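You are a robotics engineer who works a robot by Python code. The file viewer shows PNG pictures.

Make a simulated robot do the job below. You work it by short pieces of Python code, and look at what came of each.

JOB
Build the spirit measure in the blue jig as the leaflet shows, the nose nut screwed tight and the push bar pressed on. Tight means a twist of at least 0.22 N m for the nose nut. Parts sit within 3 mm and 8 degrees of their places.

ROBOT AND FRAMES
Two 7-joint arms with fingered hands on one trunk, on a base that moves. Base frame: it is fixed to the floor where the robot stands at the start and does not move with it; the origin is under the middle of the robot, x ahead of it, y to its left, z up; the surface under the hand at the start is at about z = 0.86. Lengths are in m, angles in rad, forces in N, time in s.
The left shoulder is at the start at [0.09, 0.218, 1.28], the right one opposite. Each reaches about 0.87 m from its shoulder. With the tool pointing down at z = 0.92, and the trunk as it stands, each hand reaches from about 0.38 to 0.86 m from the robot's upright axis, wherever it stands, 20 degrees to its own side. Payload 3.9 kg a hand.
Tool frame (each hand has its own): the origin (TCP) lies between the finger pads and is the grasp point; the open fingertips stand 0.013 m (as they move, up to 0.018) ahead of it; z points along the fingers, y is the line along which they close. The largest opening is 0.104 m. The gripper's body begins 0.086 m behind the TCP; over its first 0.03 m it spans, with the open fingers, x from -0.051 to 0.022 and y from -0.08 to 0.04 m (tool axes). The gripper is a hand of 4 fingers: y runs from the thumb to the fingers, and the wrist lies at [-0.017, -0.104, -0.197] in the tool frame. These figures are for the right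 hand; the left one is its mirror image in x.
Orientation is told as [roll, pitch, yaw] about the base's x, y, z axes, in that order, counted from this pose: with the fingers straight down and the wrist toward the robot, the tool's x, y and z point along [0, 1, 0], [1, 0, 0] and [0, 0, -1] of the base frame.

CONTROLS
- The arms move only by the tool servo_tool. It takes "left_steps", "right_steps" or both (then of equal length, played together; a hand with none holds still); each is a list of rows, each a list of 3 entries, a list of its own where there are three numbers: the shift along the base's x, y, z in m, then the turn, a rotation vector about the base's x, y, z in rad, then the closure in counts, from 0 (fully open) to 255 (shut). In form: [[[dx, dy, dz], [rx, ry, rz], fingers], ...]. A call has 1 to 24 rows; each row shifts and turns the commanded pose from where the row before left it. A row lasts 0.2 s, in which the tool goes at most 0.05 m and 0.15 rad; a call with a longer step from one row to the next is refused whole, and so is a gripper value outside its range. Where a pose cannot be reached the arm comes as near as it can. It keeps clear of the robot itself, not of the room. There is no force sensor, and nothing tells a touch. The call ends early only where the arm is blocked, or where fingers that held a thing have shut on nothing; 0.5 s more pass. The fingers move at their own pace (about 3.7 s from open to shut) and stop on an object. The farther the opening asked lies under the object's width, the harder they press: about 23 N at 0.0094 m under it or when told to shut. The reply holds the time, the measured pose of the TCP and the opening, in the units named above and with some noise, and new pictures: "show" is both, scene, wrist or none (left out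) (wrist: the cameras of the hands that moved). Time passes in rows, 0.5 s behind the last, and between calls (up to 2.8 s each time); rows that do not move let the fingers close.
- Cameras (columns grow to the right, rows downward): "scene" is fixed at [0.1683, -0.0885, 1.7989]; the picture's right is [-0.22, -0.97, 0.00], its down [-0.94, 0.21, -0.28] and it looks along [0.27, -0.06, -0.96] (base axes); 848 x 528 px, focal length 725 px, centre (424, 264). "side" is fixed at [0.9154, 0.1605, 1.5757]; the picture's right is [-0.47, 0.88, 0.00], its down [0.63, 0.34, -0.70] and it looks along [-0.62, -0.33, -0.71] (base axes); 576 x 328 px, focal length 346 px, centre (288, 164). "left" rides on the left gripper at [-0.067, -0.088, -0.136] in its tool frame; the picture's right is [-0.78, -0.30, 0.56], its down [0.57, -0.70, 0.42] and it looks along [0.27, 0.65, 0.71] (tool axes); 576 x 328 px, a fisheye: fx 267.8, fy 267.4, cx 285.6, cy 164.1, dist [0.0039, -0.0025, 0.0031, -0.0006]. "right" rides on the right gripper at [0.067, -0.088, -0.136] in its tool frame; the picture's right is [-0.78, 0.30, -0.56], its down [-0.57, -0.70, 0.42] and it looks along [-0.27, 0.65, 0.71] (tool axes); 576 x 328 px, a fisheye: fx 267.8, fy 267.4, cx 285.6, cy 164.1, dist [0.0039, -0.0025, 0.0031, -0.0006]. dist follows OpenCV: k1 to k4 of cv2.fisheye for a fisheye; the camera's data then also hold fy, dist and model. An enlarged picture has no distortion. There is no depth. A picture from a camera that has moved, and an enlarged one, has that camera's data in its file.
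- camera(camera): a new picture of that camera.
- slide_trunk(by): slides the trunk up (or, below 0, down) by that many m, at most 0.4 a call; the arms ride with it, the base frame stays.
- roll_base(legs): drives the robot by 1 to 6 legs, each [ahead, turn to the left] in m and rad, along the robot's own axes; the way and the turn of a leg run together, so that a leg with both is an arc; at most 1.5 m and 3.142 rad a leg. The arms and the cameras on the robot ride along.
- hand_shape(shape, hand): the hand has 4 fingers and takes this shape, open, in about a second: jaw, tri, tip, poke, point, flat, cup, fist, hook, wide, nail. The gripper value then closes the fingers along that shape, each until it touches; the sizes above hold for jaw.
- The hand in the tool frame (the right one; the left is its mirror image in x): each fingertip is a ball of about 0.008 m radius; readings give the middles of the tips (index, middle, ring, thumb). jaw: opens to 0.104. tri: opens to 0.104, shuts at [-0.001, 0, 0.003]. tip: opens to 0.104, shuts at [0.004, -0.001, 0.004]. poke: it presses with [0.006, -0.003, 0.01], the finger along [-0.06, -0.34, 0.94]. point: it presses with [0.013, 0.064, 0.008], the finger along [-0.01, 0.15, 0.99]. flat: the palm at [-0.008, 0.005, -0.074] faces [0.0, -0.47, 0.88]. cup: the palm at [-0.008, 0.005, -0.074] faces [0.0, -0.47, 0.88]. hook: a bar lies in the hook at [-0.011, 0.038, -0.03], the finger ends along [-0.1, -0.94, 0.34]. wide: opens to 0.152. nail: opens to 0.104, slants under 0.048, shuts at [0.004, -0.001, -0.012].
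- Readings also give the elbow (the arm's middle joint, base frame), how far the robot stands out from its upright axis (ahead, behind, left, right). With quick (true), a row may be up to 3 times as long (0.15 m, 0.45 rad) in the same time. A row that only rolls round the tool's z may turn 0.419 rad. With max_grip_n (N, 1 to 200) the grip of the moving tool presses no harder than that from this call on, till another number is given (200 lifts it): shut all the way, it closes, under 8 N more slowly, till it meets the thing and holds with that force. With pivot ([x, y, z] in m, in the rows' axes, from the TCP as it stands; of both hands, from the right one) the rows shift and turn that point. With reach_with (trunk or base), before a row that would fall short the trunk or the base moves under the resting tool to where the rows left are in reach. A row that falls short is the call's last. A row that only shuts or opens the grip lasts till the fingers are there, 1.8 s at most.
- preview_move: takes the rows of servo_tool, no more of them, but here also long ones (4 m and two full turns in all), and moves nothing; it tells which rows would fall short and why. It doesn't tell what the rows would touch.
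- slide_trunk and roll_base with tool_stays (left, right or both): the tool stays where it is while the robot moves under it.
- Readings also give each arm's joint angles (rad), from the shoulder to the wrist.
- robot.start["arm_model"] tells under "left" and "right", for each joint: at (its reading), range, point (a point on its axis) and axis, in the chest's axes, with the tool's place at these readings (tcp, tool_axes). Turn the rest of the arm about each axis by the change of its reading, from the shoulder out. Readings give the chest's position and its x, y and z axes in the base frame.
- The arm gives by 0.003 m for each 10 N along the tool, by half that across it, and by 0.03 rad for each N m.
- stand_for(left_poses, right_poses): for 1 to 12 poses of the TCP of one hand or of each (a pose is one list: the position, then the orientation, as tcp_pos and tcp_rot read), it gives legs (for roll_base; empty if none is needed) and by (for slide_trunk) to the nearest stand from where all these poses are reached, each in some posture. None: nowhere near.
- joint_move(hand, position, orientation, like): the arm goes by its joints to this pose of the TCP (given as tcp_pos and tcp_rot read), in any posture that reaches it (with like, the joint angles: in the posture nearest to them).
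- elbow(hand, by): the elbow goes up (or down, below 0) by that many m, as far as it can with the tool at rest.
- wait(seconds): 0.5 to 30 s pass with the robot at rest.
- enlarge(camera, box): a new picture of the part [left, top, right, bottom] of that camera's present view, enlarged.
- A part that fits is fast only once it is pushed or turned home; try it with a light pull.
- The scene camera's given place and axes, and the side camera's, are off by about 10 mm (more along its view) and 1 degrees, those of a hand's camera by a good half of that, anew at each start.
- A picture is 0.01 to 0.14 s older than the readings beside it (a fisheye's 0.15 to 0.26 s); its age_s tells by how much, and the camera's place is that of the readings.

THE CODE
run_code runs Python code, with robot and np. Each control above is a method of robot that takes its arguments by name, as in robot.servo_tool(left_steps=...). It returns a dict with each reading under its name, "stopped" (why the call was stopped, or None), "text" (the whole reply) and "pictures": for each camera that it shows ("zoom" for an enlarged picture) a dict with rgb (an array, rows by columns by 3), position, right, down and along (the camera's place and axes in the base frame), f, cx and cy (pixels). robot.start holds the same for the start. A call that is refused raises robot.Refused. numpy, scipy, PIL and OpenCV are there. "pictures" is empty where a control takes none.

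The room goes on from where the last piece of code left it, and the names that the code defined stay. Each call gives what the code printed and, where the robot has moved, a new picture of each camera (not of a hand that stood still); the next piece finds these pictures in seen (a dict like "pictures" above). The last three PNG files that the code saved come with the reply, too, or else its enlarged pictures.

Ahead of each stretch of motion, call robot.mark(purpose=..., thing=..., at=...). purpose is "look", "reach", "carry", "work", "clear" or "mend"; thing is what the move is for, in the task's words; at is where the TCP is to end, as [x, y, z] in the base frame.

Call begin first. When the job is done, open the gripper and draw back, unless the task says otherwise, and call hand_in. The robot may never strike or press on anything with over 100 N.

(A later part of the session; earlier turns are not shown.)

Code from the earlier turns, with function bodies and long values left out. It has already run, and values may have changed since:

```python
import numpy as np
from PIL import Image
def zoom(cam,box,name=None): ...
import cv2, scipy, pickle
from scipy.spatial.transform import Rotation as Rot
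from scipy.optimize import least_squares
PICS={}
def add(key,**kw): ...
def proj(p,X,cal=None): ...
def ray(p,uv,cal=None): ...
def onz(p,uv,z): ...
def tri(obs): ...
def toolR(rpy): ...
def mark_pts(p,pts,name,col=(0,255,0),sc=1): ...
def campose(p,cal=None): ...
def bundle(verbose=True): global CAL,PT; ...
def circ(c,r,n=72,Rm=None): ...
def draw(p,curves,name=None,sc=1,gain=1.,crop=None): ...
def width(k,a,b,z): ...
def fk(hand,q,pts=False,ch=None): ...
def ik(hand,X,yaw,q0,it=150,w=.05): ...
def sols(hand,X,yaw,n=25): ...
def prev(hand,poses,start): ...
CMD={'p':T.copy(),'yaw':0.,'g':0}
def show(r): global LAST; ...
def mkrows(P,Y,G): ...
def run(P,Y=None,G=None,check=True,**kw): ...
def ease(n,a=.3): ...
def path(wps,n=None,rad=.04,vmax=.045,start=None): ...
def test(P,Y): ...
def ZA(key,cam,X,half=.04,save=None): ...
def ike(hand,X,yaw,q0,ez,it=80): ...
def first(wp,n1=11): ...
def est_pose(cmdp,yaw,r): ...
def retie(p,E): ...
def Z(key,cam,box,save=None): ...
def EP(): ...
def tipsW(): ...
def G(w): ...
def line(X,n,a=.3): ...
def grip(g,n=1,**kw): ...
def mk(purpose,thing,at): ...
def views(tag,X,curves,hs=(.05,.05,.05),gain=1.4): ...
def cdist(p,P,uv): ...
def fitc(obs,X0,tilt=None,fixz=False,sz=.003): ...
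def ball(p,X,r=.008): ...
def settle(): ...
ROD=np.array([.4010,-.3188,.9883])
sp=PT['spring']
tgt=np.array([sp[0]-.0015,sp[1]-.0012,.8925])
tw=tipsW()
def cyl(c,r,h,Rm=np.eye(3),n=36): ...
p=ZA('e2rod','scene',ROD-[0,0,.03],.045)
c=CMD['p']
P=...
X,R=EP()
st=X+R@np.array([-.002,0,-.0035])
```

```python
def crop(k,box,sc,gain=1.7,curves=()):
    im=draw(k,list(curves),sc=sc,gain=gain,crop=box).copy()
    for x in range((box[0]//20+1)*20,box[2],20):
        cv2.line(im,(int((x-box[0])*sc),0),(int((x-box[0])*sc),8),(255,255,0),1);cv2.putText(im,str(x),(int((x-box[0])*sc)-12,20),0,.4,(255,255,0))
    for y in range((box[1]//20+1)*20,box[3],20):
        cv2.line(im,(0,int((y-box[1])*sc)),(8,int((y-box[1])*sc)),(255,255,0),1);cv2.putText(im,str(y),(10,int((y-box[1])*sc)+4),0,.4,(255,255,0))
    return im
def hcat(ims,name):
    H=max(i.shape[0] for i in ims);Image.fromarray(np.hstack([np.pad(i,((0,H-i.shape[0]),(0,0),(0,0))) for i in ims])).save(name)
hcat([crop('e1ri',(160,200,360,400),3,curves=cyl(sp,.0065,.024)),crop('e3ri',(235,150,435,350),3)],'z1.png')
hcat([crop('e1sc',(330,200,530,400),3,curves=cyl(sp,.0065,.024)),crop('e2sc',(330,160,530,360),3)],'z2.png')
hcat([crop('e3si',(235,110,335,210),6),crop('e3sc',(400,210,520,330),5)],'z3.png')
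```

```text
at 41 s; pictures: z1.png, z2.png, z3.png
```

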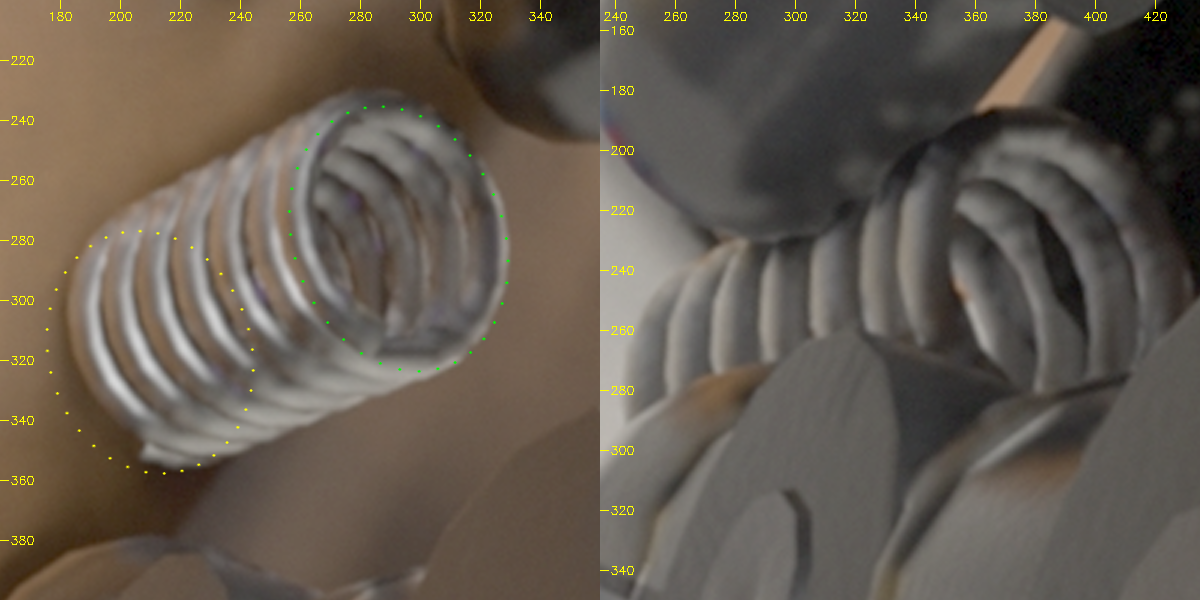

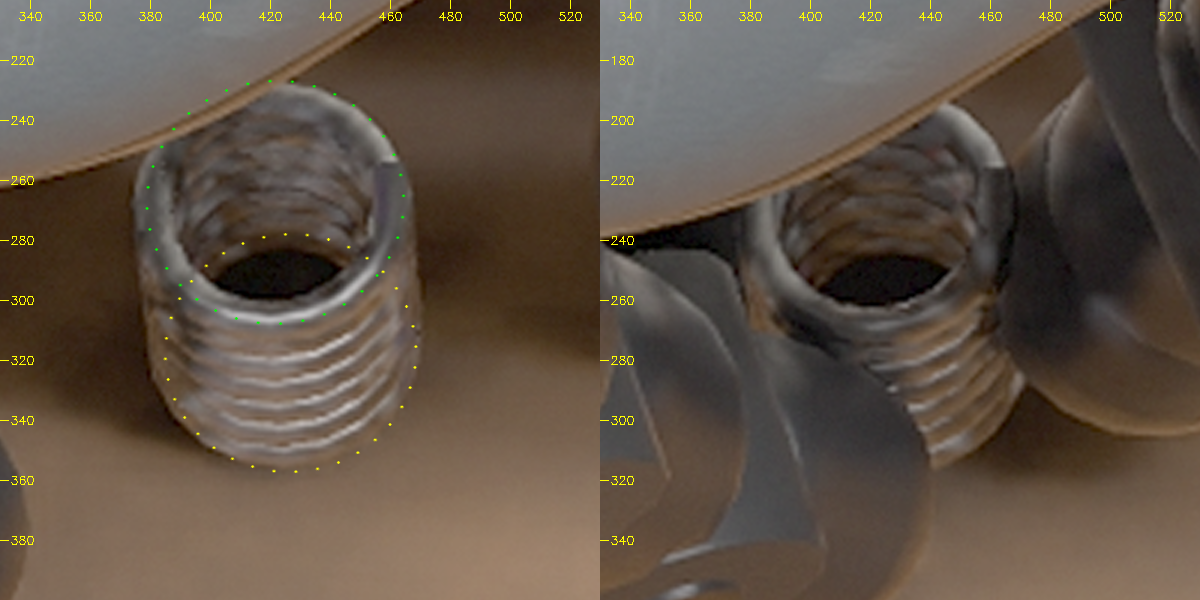

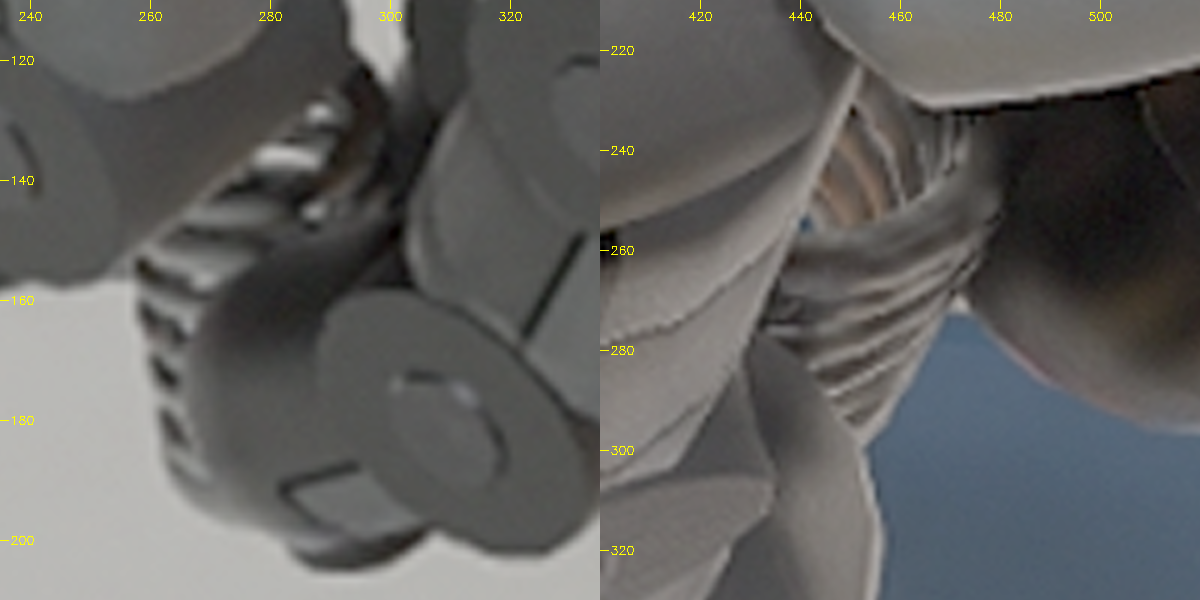

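```python
def fitc(obs,X0,tilt=None,fixz=False,sz=.003,sil=()):
    X0=np.array(X0,float)
    def res(x):
        Rm=Rot.from_rotvec([x[3],x[4],0]).as_matrix();r=[]
        for k,rad,dz,U in obs:
            P=circ(x[:3]+Rm[:,2]*dz,rad,144,Rm);r+=[cdist(PICS[k],P,np.array(u,float)) for u in U]
        for k,rad,U in sil:
            for u in U:
                C,d=ray(PICS[k],u);n=np.cross(d,Rm[:,2]);n/=np.linalg.norm(n);r.append((abs((x[:3]-C)@n)-rad)*PICS[k]['f']/np.linalg.norm(x[:3]-C))
        return np.r_[r,(x[:2]-X0[:2])/.01,(x[2]-X0[2])/(1e-5 if fixz else sz),x[3:]/(tilt or 1e-5)]
    s=least_squares(res,np.r_[X0,0,0],x_scale=[.001]*3+[.02]*2)
    print('fit',s.x[:3],'tilt deg',np.degrees(s.x[3:]).round(1),'res',s.fun[:-5].round(1));return s.x[:3],Rot.from_rotvec([s.x[3],s.x[4],0]).as_matrix()
c,Rm=fitc([('e3ri',.0068,0,[(378,187),(433,250),(411,203)]),('e3ri',.0068,-.022,[(243,280),(254,246)]),('e3si',.0068,-.022,[(274,196.5)]),('e3sc',.0068,0,[(446,264)])],st,tilt=.1,sil=[('e3si',.0068,[(257.5,155),(262.5,187)]),('e3sc',.0068,[(454,297),(468,271)])])
bot=c-Rm[:,2]*.022;print(bot,ROD);spr_t=R.T@((bot+c)/2-X);print(spr_t)
hcat([crop('e3ri',(200,150,450,350),2.4,curves=cyl(c,.0068,.022,Rm)),crop('e3si',(235,110,335,210),5,curves=cyl(c,.0068,.022,Rm))],'z1.png')
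```

```text
fit [ 0.4025 -0.3178  1.032 ] tilt deg [ 1.2 -1.4] res [-0.4 -0.9 -0.6 -3.5  0.4  1.2  0.4 -2.2 -1.1  3.2 -1.2]
[ 0.403  -0.3173  1.01  ] [ 0.401  -0.3188  0.9883]
[-0.0032 -0.0008  0.0062]
at 41 s; pictures: z1.png
```

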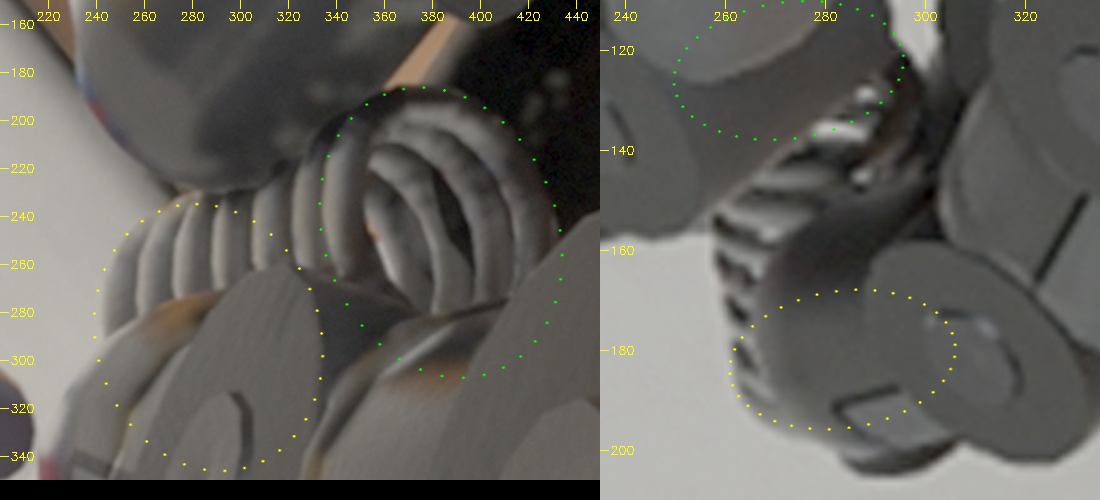

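```python
top_t=R.T@(c-X);ax_t=R.T@Rm
run(line(CMD['p']+[-.002,-.0014,-.019],3));settle()
X,R=EP();c=X+R@top_t;Rm=R@ax_t;bot=c-Rm[:,2]*.022;print(X,bot,(bot-ROD)*1000)
views('e4',bot,cyl(c,.0068,.022,Rm)+[circ(ROD,.003,12)],hs=(.033,.04,.05),gain=1.7)
```

```text
t 42.4 stop None cmd [ 0.398  -0.3202  1.005 ] 91.0 err mm [-1.2  2.5  3.2] rot err [ 0.     0.    -0.001] w 0.003
  tips [[0.007, 0.0075, 0.0048], [-0.0112, 0.0103, 0.0036], [-0.0303, -0.0047, -0.0621], [0.0001, -0.0133, 0.0031]] q [0.112, 1.798, -0.538, 1.852, -0.721, 1.087, 1.421] chest [-0.0004, -0.0005, 1.263]
t 42.9 stop None cmd [ 0.398  -0.3202  1.005 ] 91.0 err mm [-1.1  2.5  3.4] rot err [ 0.     0.    -0.001] w 0.003
  tips [[0.007, 0.0075, 0.0048], [-0.0112, 0.0103, 0.0036], [-0.0303, -0.0047, -0.0621], [0.0001, -0.0133, 0.0031]] q [0.112, 1.798, -0.538, 1.852, -0.721, 1.087, 1.421] chest [-0.0004, -0.0006, 1.263]
[ 0.3969 -0.3183  1.0067] [ 0.4004 -0.3188  0.9895] [-0.5748 -0.0263  1.1848]
at 43 s; pictures: scene, right, side, z1.png, z2.png, z3.png
```

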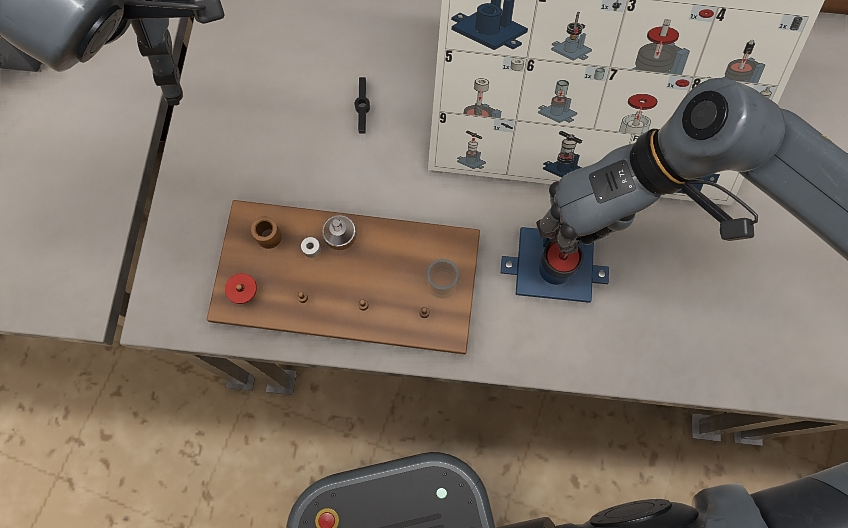

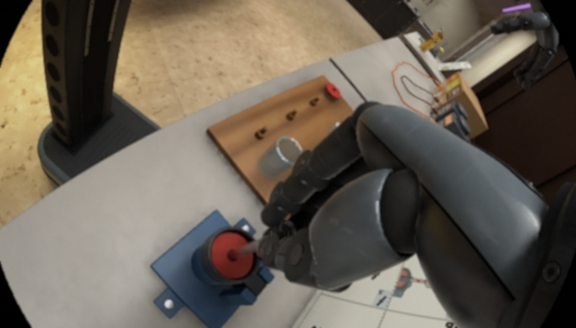

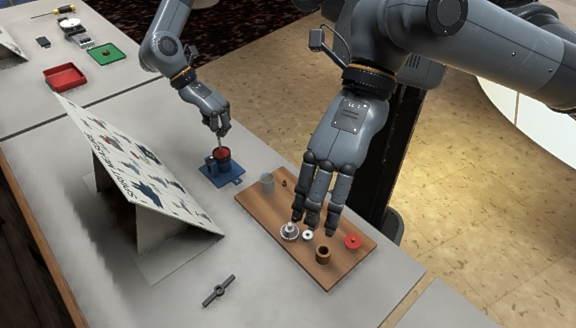

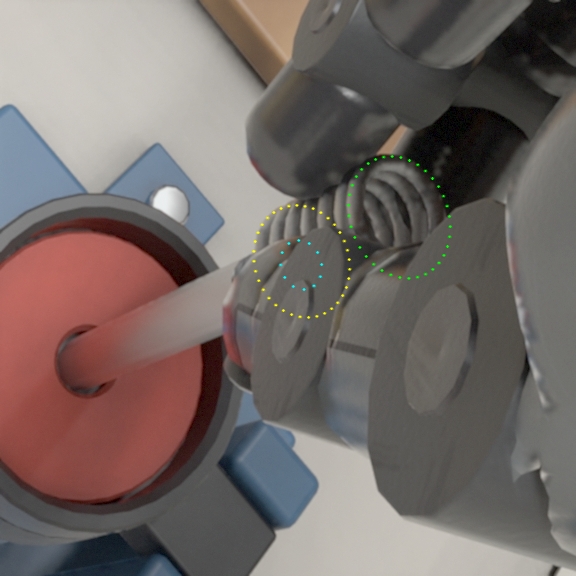

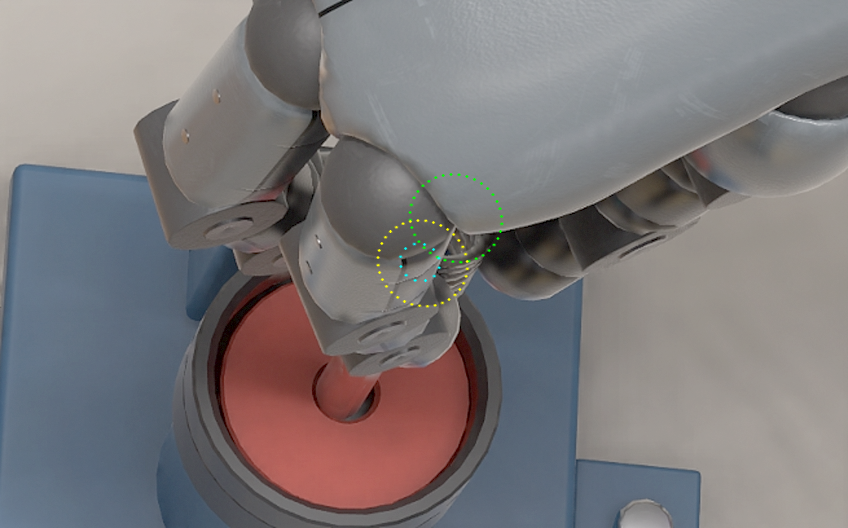

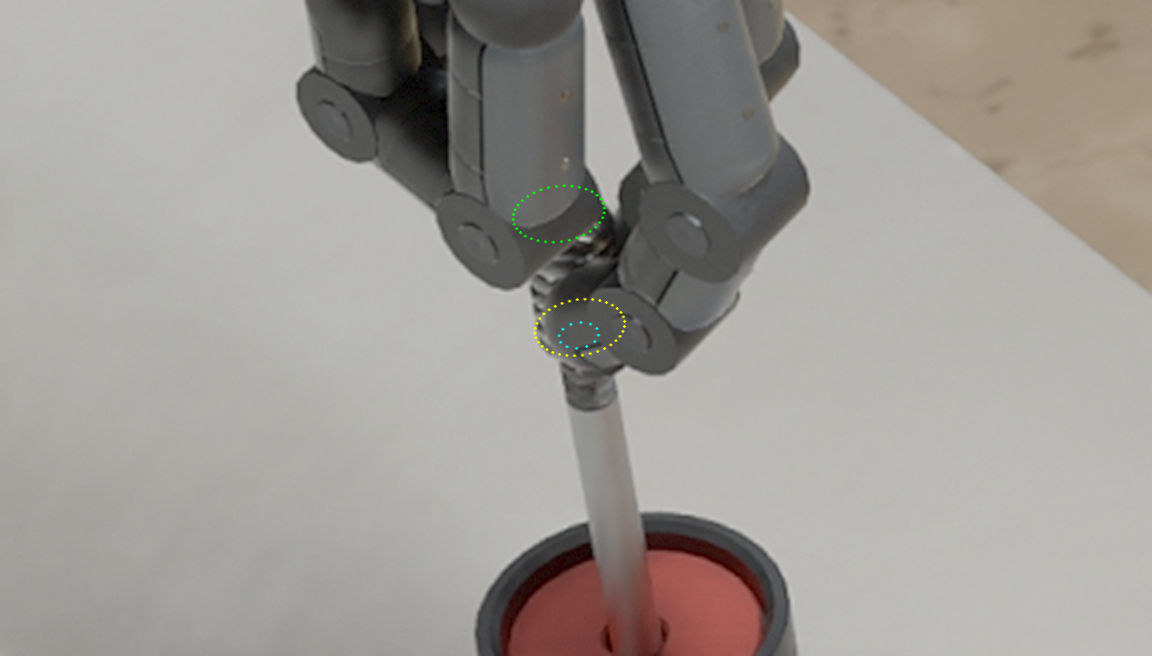

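```python
c0=CMD['p']+[.0007,-.0004,0]
run([c0-[0,0,d] for d in (.001,.004,.008,.014,.022,.032,.042,.051,.058,.062)]);settle()
X,R=EP();c=X+R@top_t;Rm=R@ax_t;bot=c-Rm[:,2]*.022;print(X,bot,(bot-ROD)*1000)
views('e5',bot+[0,0,.02],cyl(c,.0068,.022,Rm)+[circ(ROD,.003,12)],hs=(.04,.04,.05),gain=1.7)
```

```text
t 45.3 stop None cmd [ 0.3987 -0.3206  0.943 ] 91.0 err mm [2.4 0.3 0.8] rot err [ 0.    -0.002 -0.001] w 0.0033
  tips [[0.007, 0.0075, 0.0048], [-0.0112, 0.0103, 0.0036], [-0.0303, -0.0047, -0.0621], [-0.0003, -0.0132, 0.0024]] q [0.15, 1.62, -0.632, 1.759, -0.871, 1.065, 1.41] chest [-0.0007, -0.0004, 1.263]
t 45.8 stop None cmd [ 0.3987 -0.3206  0.943 ] 91.0 err mm [2.3 0.3 0.8] rot err [ 0.     0.    -0.001] w 0.0033
  tips [[0.007, 0.0075, 0.0048], [-0.0112, 0.0103, 0.0036], [-0.0303, -0.0047, -0.0621], [-0.0003, -0.0132, 0.0024]] q [0.148, 1.621, -0.632, 1.759, -0.871, 1.065, 1.41] chest [-0.0007, -0.0003, 1.263]
[ 0.4    -0.3209  0.9429] [ 0.4034 -0.3215  0.9257] [  2.446   -2.681  -62.5665]
at 46 s; pictures: scene, right, side, z1.png, z2.png, z3.png
```

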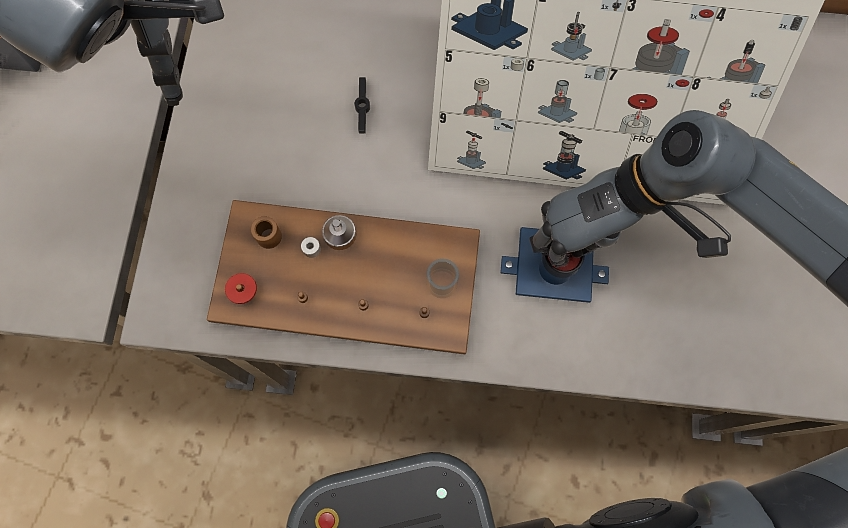

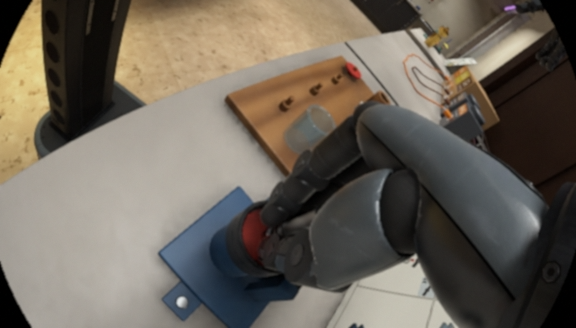

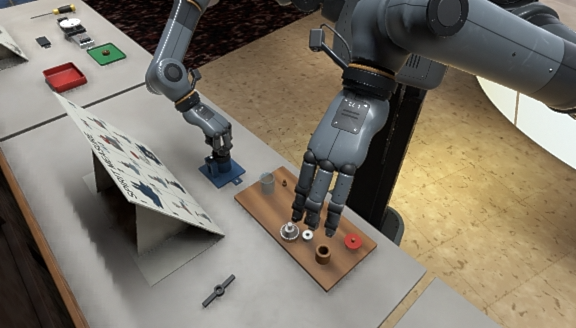

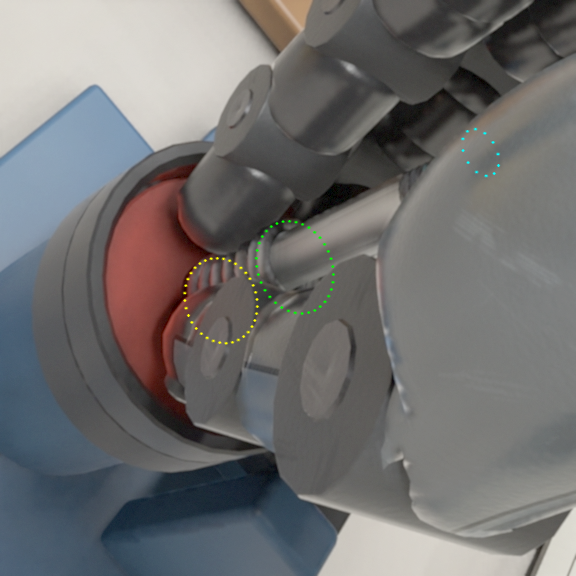

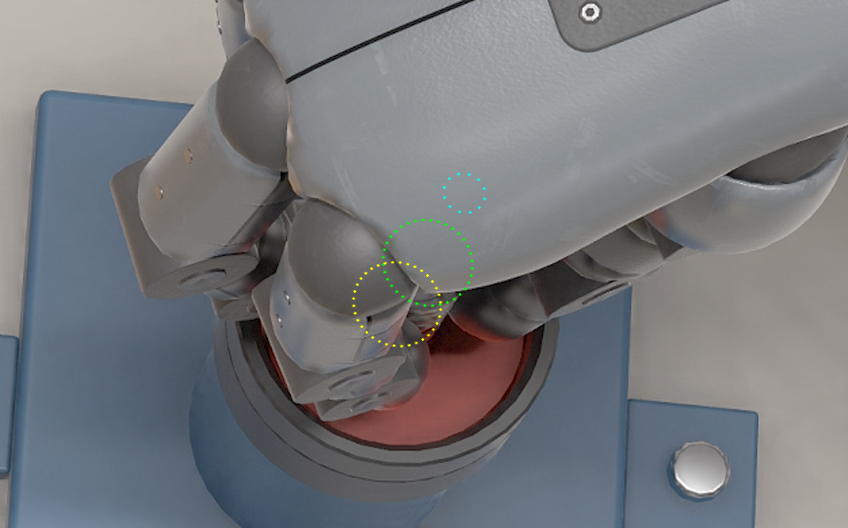

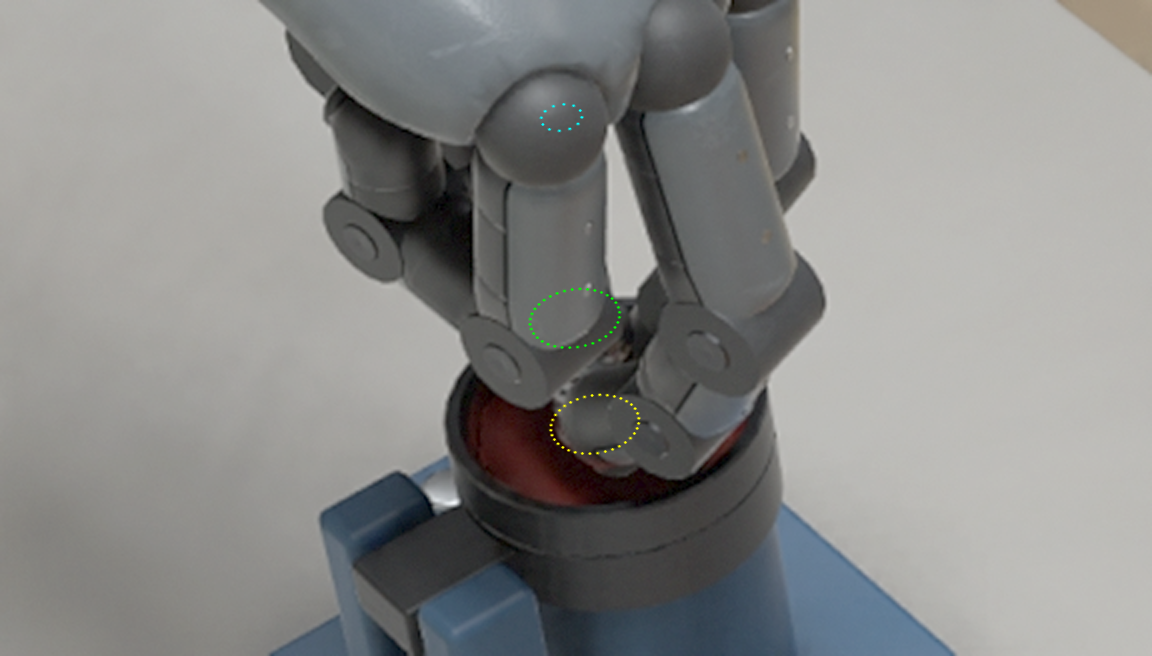

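```python
mk('clear','spring',[ROD[0],ROD[1],1.015])
c=CMD['p']+[-.001,.001,0]
run([c,c],G=[G(.02),G(.021)],check=False)
def tri_tool(obs):
    A=np.zeros((3,3));b=np.zeros(3)
    for k,uv,E in obs:
        C,d=ray(PICS[k],uv);C=E[1].T@(C-E[0]);d=E[1].T@d;M=np.eye(3)-np.outer(d,d);A+=M;b+=M@C
    return np.linalg.solve(A,b)
E3,E1_=PICS['e3ri']['E'],PICS['e1ri']['E']
print('ring PIP',tri_tool([('c4si',(236,121),PICS['c4ri']['E']),('b1si',(297,286),PICS['b1ri']['E'])]))
print('ring DIP',tri_tool([('c4si',(176,67.5),PICS['c4ri']['E']),('b1si',(222,225),PICS['b1ri']['E'])]))
print('mid DIP',tri_tool([('b2si',(341,180),PICS['b2ri']['E']),('b1si',(379,306),PICS['b1ri']['E'])]))
print('mid PIP',tri_tool([('b2si',(356,134),PICS['b2ri']['E']),('b1si',(422,278),PICS['b1ri']['E'])]))
print('thumb IP',tri_tool([('e1ri',(198,463),E1_),('e1sc',(660,256),E1_)]),'MP',tri_tool([('e1ri',(327,459),E1_),('e1sc',(722,187),E1_)]))
print('index DIP',tri_tool([('e1ri',(274,45),E1_),('e1sc',(248,419),E1_)]))
sl=PT['sleeve'];c=CMD['p']
for y in (15,160,170,180):
    print(y);prev('right',[([c[0],c[1],1.02],91),([sl[0],sl[1],.96],y),([sl[0],sl[1],.885],y),([sl[0],sl[1],.96],y),([c[0],c[1],1.02],91)],(c,91))
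q=LAST['right_joint angles']
for y in (90,130,160,170,180):
    q,e,el,m=ik('right',np.array([sl[0],sl[1],.885]),y,q);print(y,q.round(2),round(e,4),el.round(2),round(m,2),fk('right',q,True)[2][5:].round(2).tolist())
ZA('e6','right',[ROD[0],ROD[1],.94],.04,'z1.png');
```

```text
t 47.3 stop None cmd [ 0.3977 -0.3196  0.943 ] 91.0 err mm [0.8 0.8 0.4] rot err [ 0.     0.    -0.001] w 0.0195
  tips [[0.0084, 0.0185, 0.0042], [-0.0111, 0.0184, 0.0039], [-0.0301, -0.0072, -0.0551], [0.0006, -0.0188, 0.0036]] q [0.145, 1.625, -0.63, 1.768, -0.869, 1.058, 1.412] chest [-0.0004, -0.0004, 1.263]
ring PIP [-0.0458  0.0212 -0.0415]
ring DIP [-0.0438 -0.0035 -0.053 ]
mid DIP [-0.0211  0.0403 -0.0063]
mid PIP [-0.0219  0.0511 -0.0335]
thumb IP [ 0.0095 -0.0349 -0.0162] MP [ 0.0145 -0.0425 -0.0525]
index DIP [ 0.0169  0.0306 -0.0079]
15
right hand would fall short: row 2, 3, 4, 5 (row 2: joint 5, 7 at its end (1 is at the shoulder); short by 0.049 m and 0.192 rad; another posture of the arm reaches the last pose; with reach_with the robot looks for a place from w
160
every row is in reach
170
every row is in reach
180
every row is in reach
90 [ 1.02  0.82 -1.36  1.44 -1.24  0.78  2.08] 0.0 [ 0.32 -0.37  1.18] 0.92 [[0.52, -0.11, 1.08], [0.52, -0.08, 1.04]]
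130 [ 1.13  0.6  -1.42  1.1  -1.04  1.24  1.36] 0.0 [ 0.35 -0.31  1.18] 0.76 [[0.58, -0.08, 1.08], [0.56, -0.05, 1.04]]
160 [ 1.27  0.42 -1.6   0.86 -0.97  1.51  0.89] 0.0 [ 0.37 -0.25  1.2 ] 0.5 [[0.6, -0.03, 1.08], [0.57, -0.02, 1.04]]
170 [ 1.31  0.36 -1.66  0.79 -0.98  1.58  0.74] 0.0 [ 0.37 -0.23  1.2 ] 0.42 [[0.6, -0.01, 1.08], [0.57, -0.0, 1.04]]
180 [ 1.35  0.3  -1.71  0.74 -1.    1.64  0.6 ] 0.0 [ 0.37 -0.21  1.2 ] 0.36 [[0.6, 0.01, 1.08], [0.57, 0.01, 1.04]]
at 47 s; pictures: scene, right, side, z1.png
```

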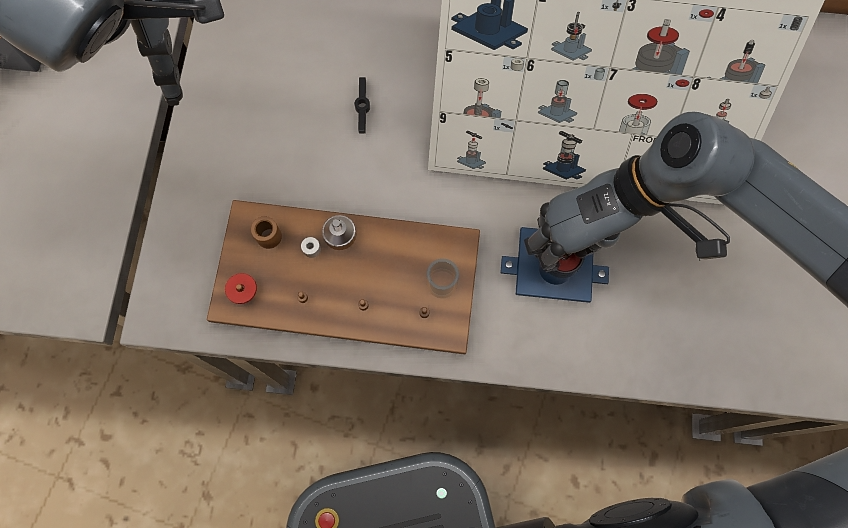

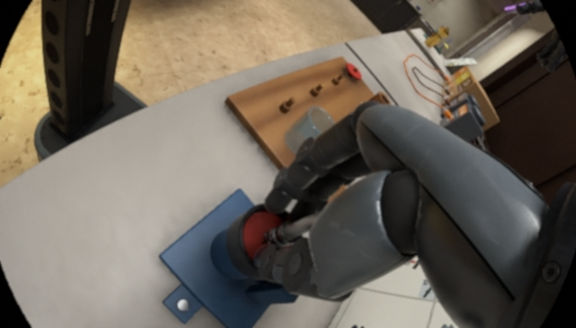

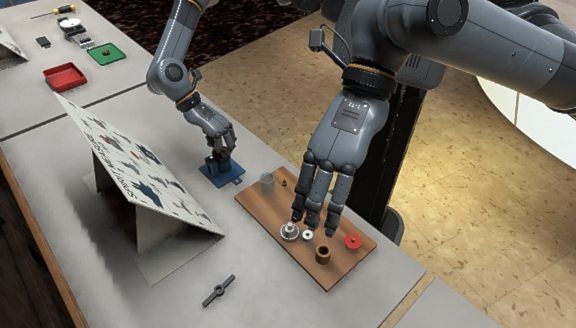

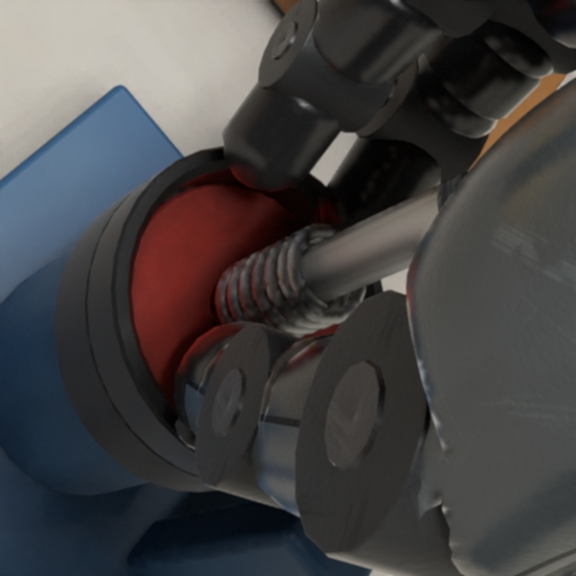

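```python
def aim(Xt):
    "commanded place that should bring the measured TCP to Xt"
    return CMD['p']+np.array(Xt)-EP()[0]
Rt=toolR([0,0,np.radians(170)]);tgt=np.array([sl[0],sl[1],.8872])-Rt@np.array([-.001,.0003,0])
mk('reach','white sleeve',tgt)
c=CMD['p']
P=path([[c[0],c[1],1.028],[.425,-.24,1.01],[.47,-.1,.955],[tgt[0],tgt[1],.948],[tgt[0],tgt[1],.908]],n=17,rad=.022)
Y=np.r_[[91]*4,91+79*ease(11,.12),170,170]
print(P.round(3))
run(P,Y,G=[G(.021)]+[G(.038)]*16)
print(EP()[0],tgt)
ZA('f0','right',sl,.06);draw('f0',[circ(sl,.0122)],'z1.png');
```

```text
[[ 0.398 -0.32   0.947]
 [ 0.398 -0.32   0.958]
 [ 0.398 -0.32   0.976]
 [ 0.398 -0.32   1.002]
 [ 0.403 -0.304  1.024]
 [ 0.415 -0.269  1.017]
 [ 0.427 -0.234  1.007]
 [ 0.438 -0.201  0.995]
 [ 0.448 -0.167  0.981]
 [ 0.459 -0.134  0.968]
 [ 0.47  -0.1    0.957]
 [ 0.481 -0.064  0.952]
 [ 0.491 -0.033  0.95 ]
 [ 0.498 -0.011  0.941]
 [ 0.499 -0.008  0.923]
 [ 0.499 -0.008  0.912]
 [ 0.499 -0.008  0.908]]
t 51.1 stop None cmd [ 0.4992 -0.0084  0.908 ] 170.0 err mm [ 0.9  0.9 -1.8] rot err [-0.002  0.     0.001] w 0.0362
  tips [[0.0091, 0.0268, 0.0042], [-0.0112, 0.0269, 0.003], [-0.0299, -0.0068, -0.0538], [-0.0001, -0.0285, 0.0028]] q [1.145, 0.346, -1.189, 0.817, -1.407, 1.773, 0.831] chest [0.0001, -0.0001, 1.2639]
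[ 0.4993 -0.0075  0.9066] [ 0.4992 -0.0084  0.8872]
at 51 s; pictures: scene, right, side, z1.png
```

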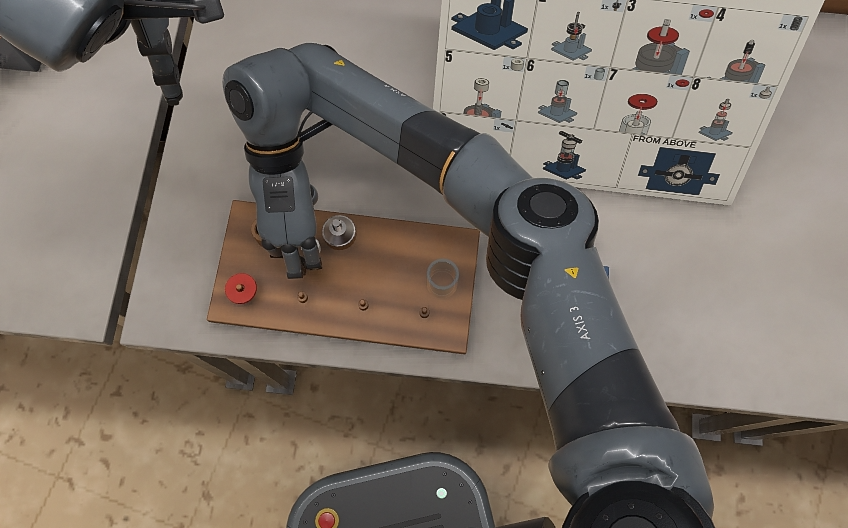

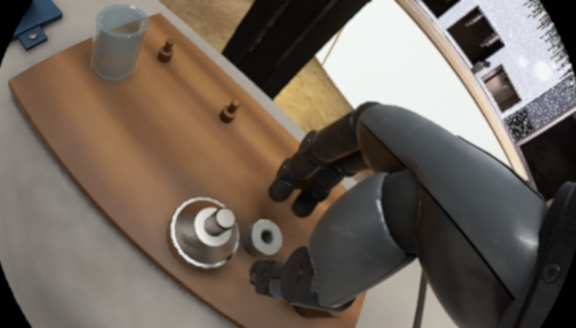

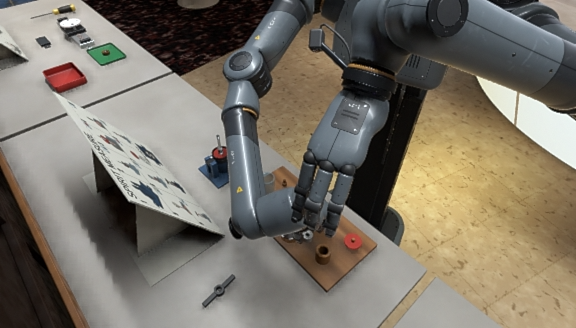

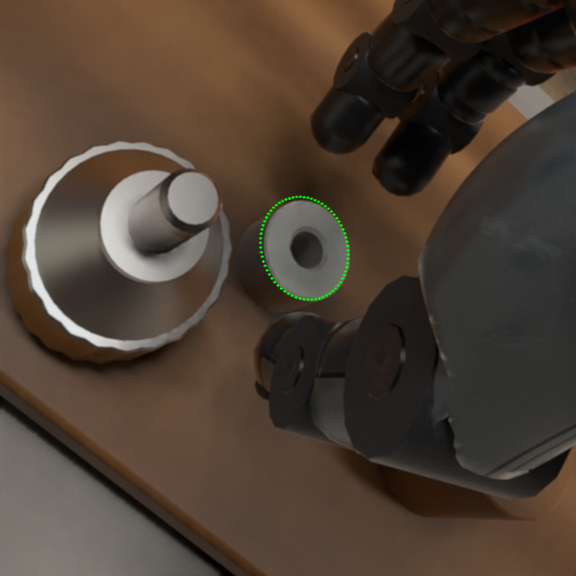

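```python
def est_pose(cmdp,yaw,r):
    X,Rk=fk('right',r['right_joint angles'],ch=np.array(r['chest position'])+[.0004,.0005,0])
    u,s,vt=np.linalg.svd(Rk);Rk=u@vt
    Rm=Rot.from_matrix([Rk,toolR(r['right_tcp_rot'])]).mean().as_matrix()
    return .6*X+.4*np.array(r['right_tcp_pos']),Rm
run(line(aim(tgt),3));print(EP()[0],tgt)
c=aim(tgt)
run([c,c],G=[G(.034),255],check=False,max_grip_n=7);settle()
print(EP()[0],tgt)
ZA('f1','right',sl,.04);draw('f1',cyl(sl,.0122,.0175),'z1.png',gain=1.4);
```

```text
t 52.1 stop None cmd [ 0.4988 -0.0094  0.8878] 170.0 err mm [ 0.9  0.1 -0.7] rot err [-0.002  0.     0.001] w 0.0362
  tips [[0.0091, 0.0268, 0.0042], [-0.0112, 0.0269, 0.003], [-0.0299, -0.0068, -0.0538], [-0.0001, -0.0285, 0.0028]] q [1.129, 0.325, -1.204, 0.771, -1.419, 1.749, 0.796] chest [0.0001, -0.0005, 1.2639]
[ 0.5    -0.0096  0.8883] [ 0.4992 -0.0084  0.8872]
t 54.0 stop None cmd [ 0.498  -0.0082  0.8867] 170.0 err mm [ 0.7 -0.6 -0.9] rot err [-0.002  0.002  0.001] w 0.0156
  tips [[0.0078, 0.0157, 0.0037], [-0.0111, 0.0146, 0.0048], [-0.0287, -0.0077, -0.0601], [0.0001, -0.0176, 0.0027]] q [1.127, 0.321, -1.206, 0.773, -1.419, 1.745, 0.799] chest [-0.0001, -0.0005, 1.2639]
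t 54.5 stop None cmd [ 0.498  -0.0082  0.8867] 170.0 err mm [ 0.8 -0.6 -0.9] rot err [-0.002  0.002  0.001] w 0.0147
  tips [[0.0078, 0.0157, 0.0037], [-0.0111, 0.0146, 0.0048], [-0.0296, -0.0054, -0.0621], [0.0001, -0.0176, 0.0027]] q [1.127, 0.321, -1.206, 0.773, -1.419, 1.747, 0.799] chest [-0.0, -0.0004, 1.2639]
[ 0.4983 -0.0081  0.8869] [ 0.4992 -0.0084  0.8872]
at 54 s; pictures: scene, right, side, z1.png
```

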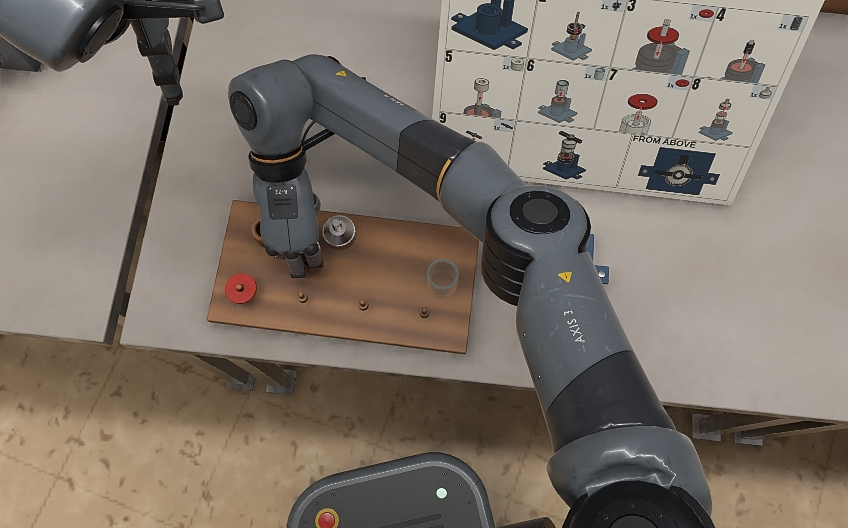

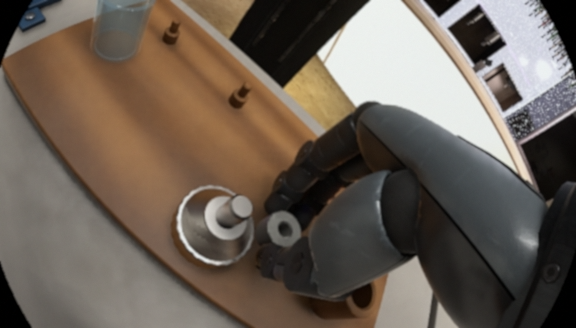

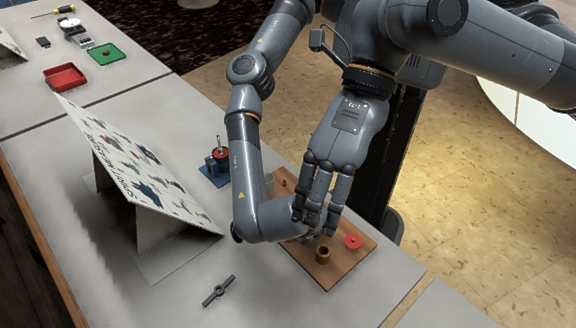

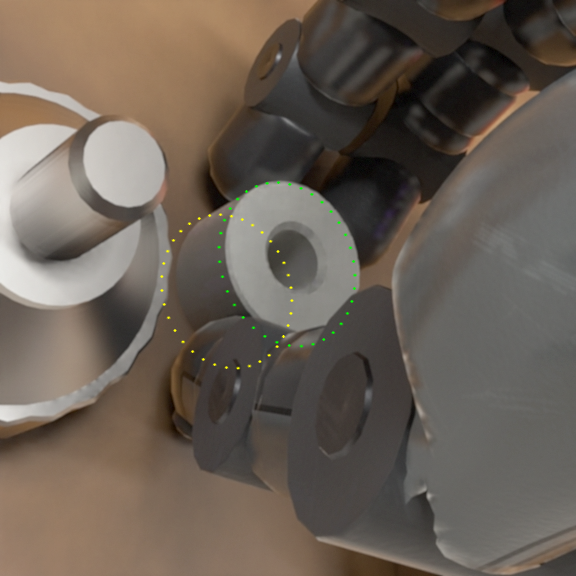

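```python
mk('carry','white sleeve',[ROD[0],ROD[1],.964])
c=CMD['p']
P=np.vstack([[c+[0,0,.005]],path([[c[0],c[1],.955],[.47,-.1,.965],[.42,-.255,1.022],[ROD[0]-.001,ROD[1],1.018]],n=14,rad=.025,start=c+[0,0,.012])])
Y=np.r_[[170]*3,170-79*ease(11,.12),91]
run(P,Y);settle()
X,R=EP();st=X+R@np.array([-.001,-.0005,-.0015]);print(X,st)
views('f2',st-[0,0,.015],cyl(st,.012,.0165)+[circ(ROD,.003,12)],hs=(.033,.04,.05),gain=1.5)
```

```text
t 57.9 stop None cmd [ 0.4    -0.3188  1.018 ] 91.0 err mm [-2.4  1.8  1.1] rot err [-0.001 -0.003  0.004] w 0.0146
  tips [[0.0075, 0.0149, 0.0039], [-0.0103, 0.0148, 0.0041], [-0.0299, -0.0044, -0.0652], [0.0001, -0.0176, 0.0027]] q [0.105, 1.81, -0.501, 1.855, -0.714, 1.11, 1.436] chest [0.0008, 0.0006, 1.2647]
t 58.4 stop None cmd [ 0.4    -0.3188  1.018 ] 91.0 err mm [-2.   2.   1.5] rot err [-0.001 -0.001  0.004] w 0.0146
  tips [[0.0075, 0.0149, 0.0039], [-0.0103, 0.0148, 0.0041], [-0.0299, -0.0044, -0.0652], [0.0001, -0.0176, 0.0027]] q [0.108, 1.806, -0.501, 1.854, -0.717, 1.112, 1.44] chest [0.0009, 0.0006, 1.2647]
[ 0.3995 -0.3159  1.0202] [ 0.4005 -0.3164  1.0217]
at 58 s; pictures: scene, right, side, z1.png, z2.png, z3.png
```

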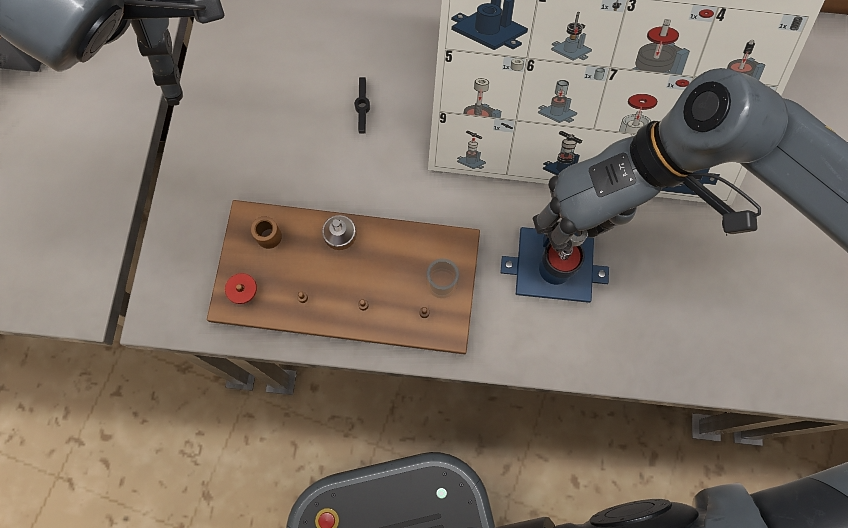

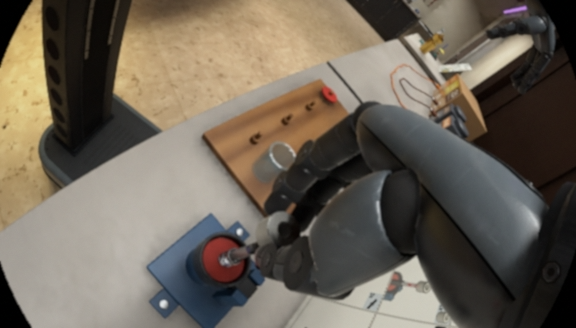

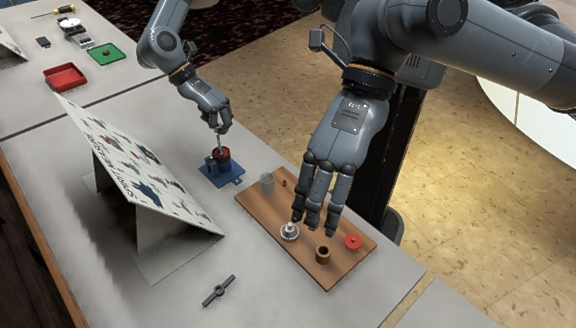

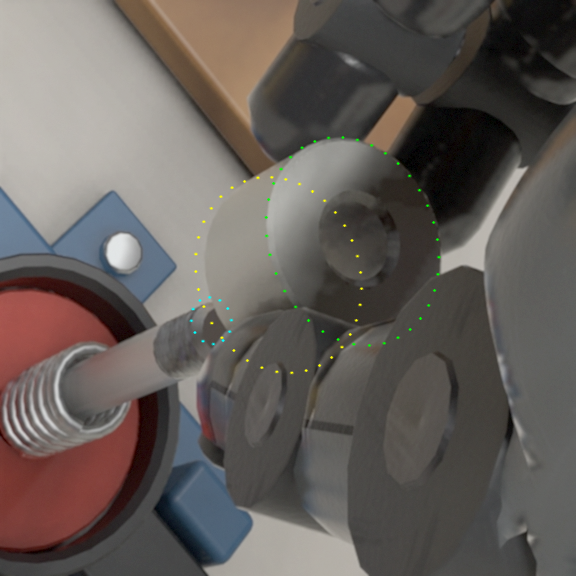

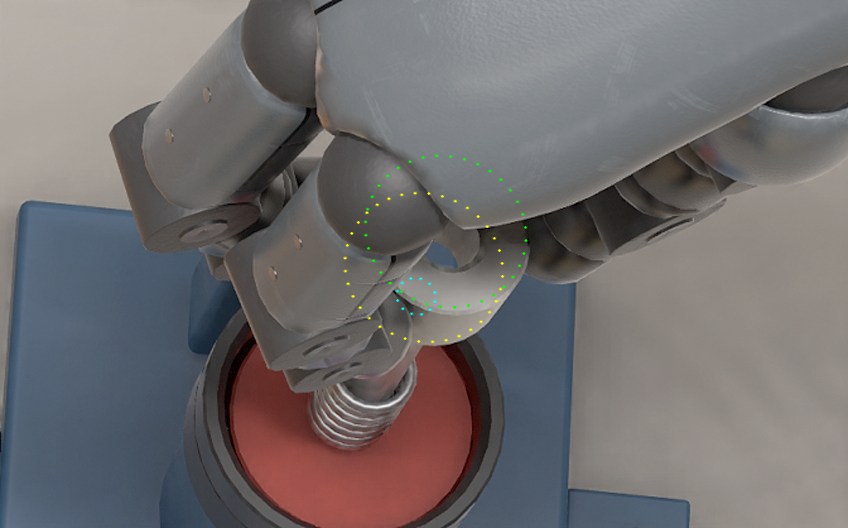

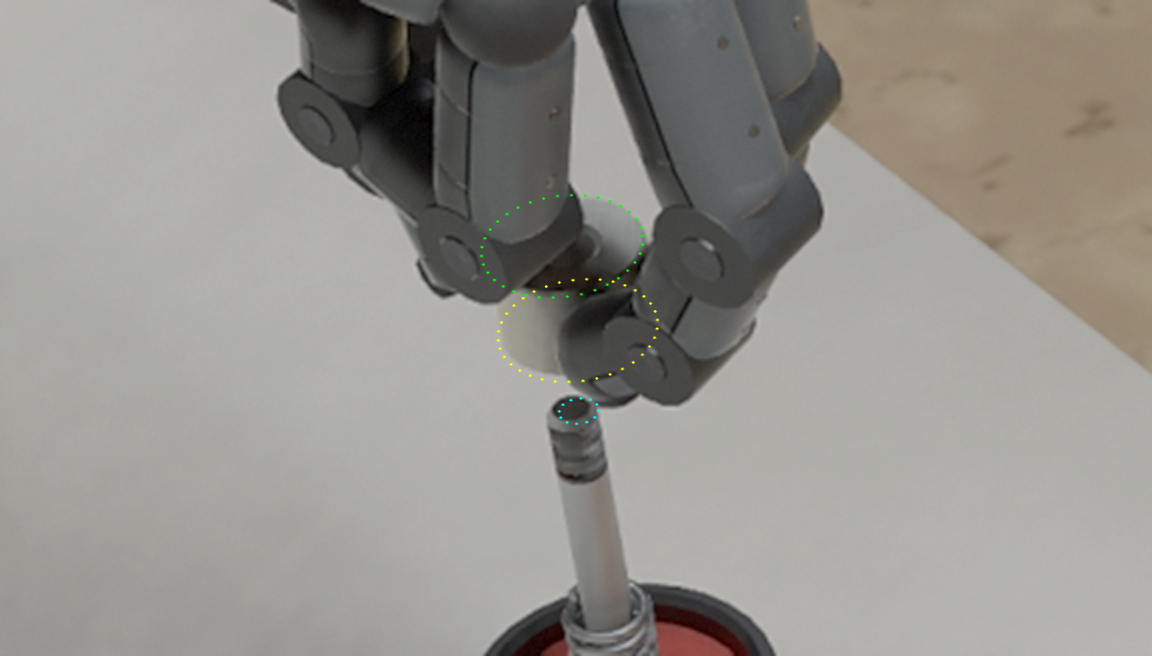

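```python
for h in(.015,.016,.017):
    fitc([('e0sc',.0118,0,[(100,311),(206,311),(153,261),(153,361)]),('e0sc',.0118,-h,[(160,381)]),('e0si',.0118,0,[(403,247),(470,248),(436,218),(437,275.5)]),('e0si',.0118,-h,[(435,299)])],sl)
c,Rm=fitc([('f2ri',.0118,0,[(343,138),(439,255),(275,225)]),('f2ri',.0118,-.016,[(205,255),(223,203)]),('f2sc',.0118,0,[(528,240),(452,316)]),('f2sc',.0118,-.016,[(432,346)]),('f2si',.0118,0,[(295,98.5),(323.5,120),(277,146)]),('f2si',.0118,-.016,[(277,186.5),(249.5,165)])],st,tilt=.1)
bot=c-Rm[:,2]*.016;print(bot)
rt,e=tri([('f2si',(286,204)),('f2ri',(211,320))]);print(rt,e)
hcat([crop('f2ri',(140,120,460,400),2,curves=cyl(c,.0118,.016,Rm)+[circ(rt,.003,12)]),crop('f2si',(225,85,345,245),4,curves=cyl(c,.0118,.016,Rm)+[circ(rt,.003,12)])],'z1.png')
hcat([crop('f2sc',(150,200,560,528),2.5,curves=cyl(c,.0118,.016,Rm)+[circ([ROD[0],ROD[1],.9287],.0247)])],'z2.png')
```

```text
fit [ 0.499  -0.0074  0.8878] tilt deg [ 0. -0.] res [ 1.   1.3  1.2  0.4  0.7  0.2  0.6  0.6 -0.   0.8]
fit [ 0.499  -0.0075  0.8881] tilt deg [ 0. -0.] res [ 0.9  1.3  0.7  0.8 -0.2  0.1  0.7  0.1  0.5 -0.2]
fit [ 0.499  -0.0075  0.8884] tilt deg [-0. -0.] res [ 0.9  1.3  0.3  1.2 -1.1  0.1  0.8 -0.4  0.9 -1.2]
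fit [ 0.3999 -0.3158  1.0225] tilt deg [-5.5 -1.6] res [-3.9 -0.2 -4.1 -5.5 -1.9  3.8  6.1  7.4 -2.9 -0.2 -0.4  0.5 -2.5]
[ 0.4004 -0.3173  1.0066]
[ 0.401  -0.3194  0.9888] [np.float64(0.49), np.float64(0.49)]
at 58 s; pictures: z1.png, z2.png
```

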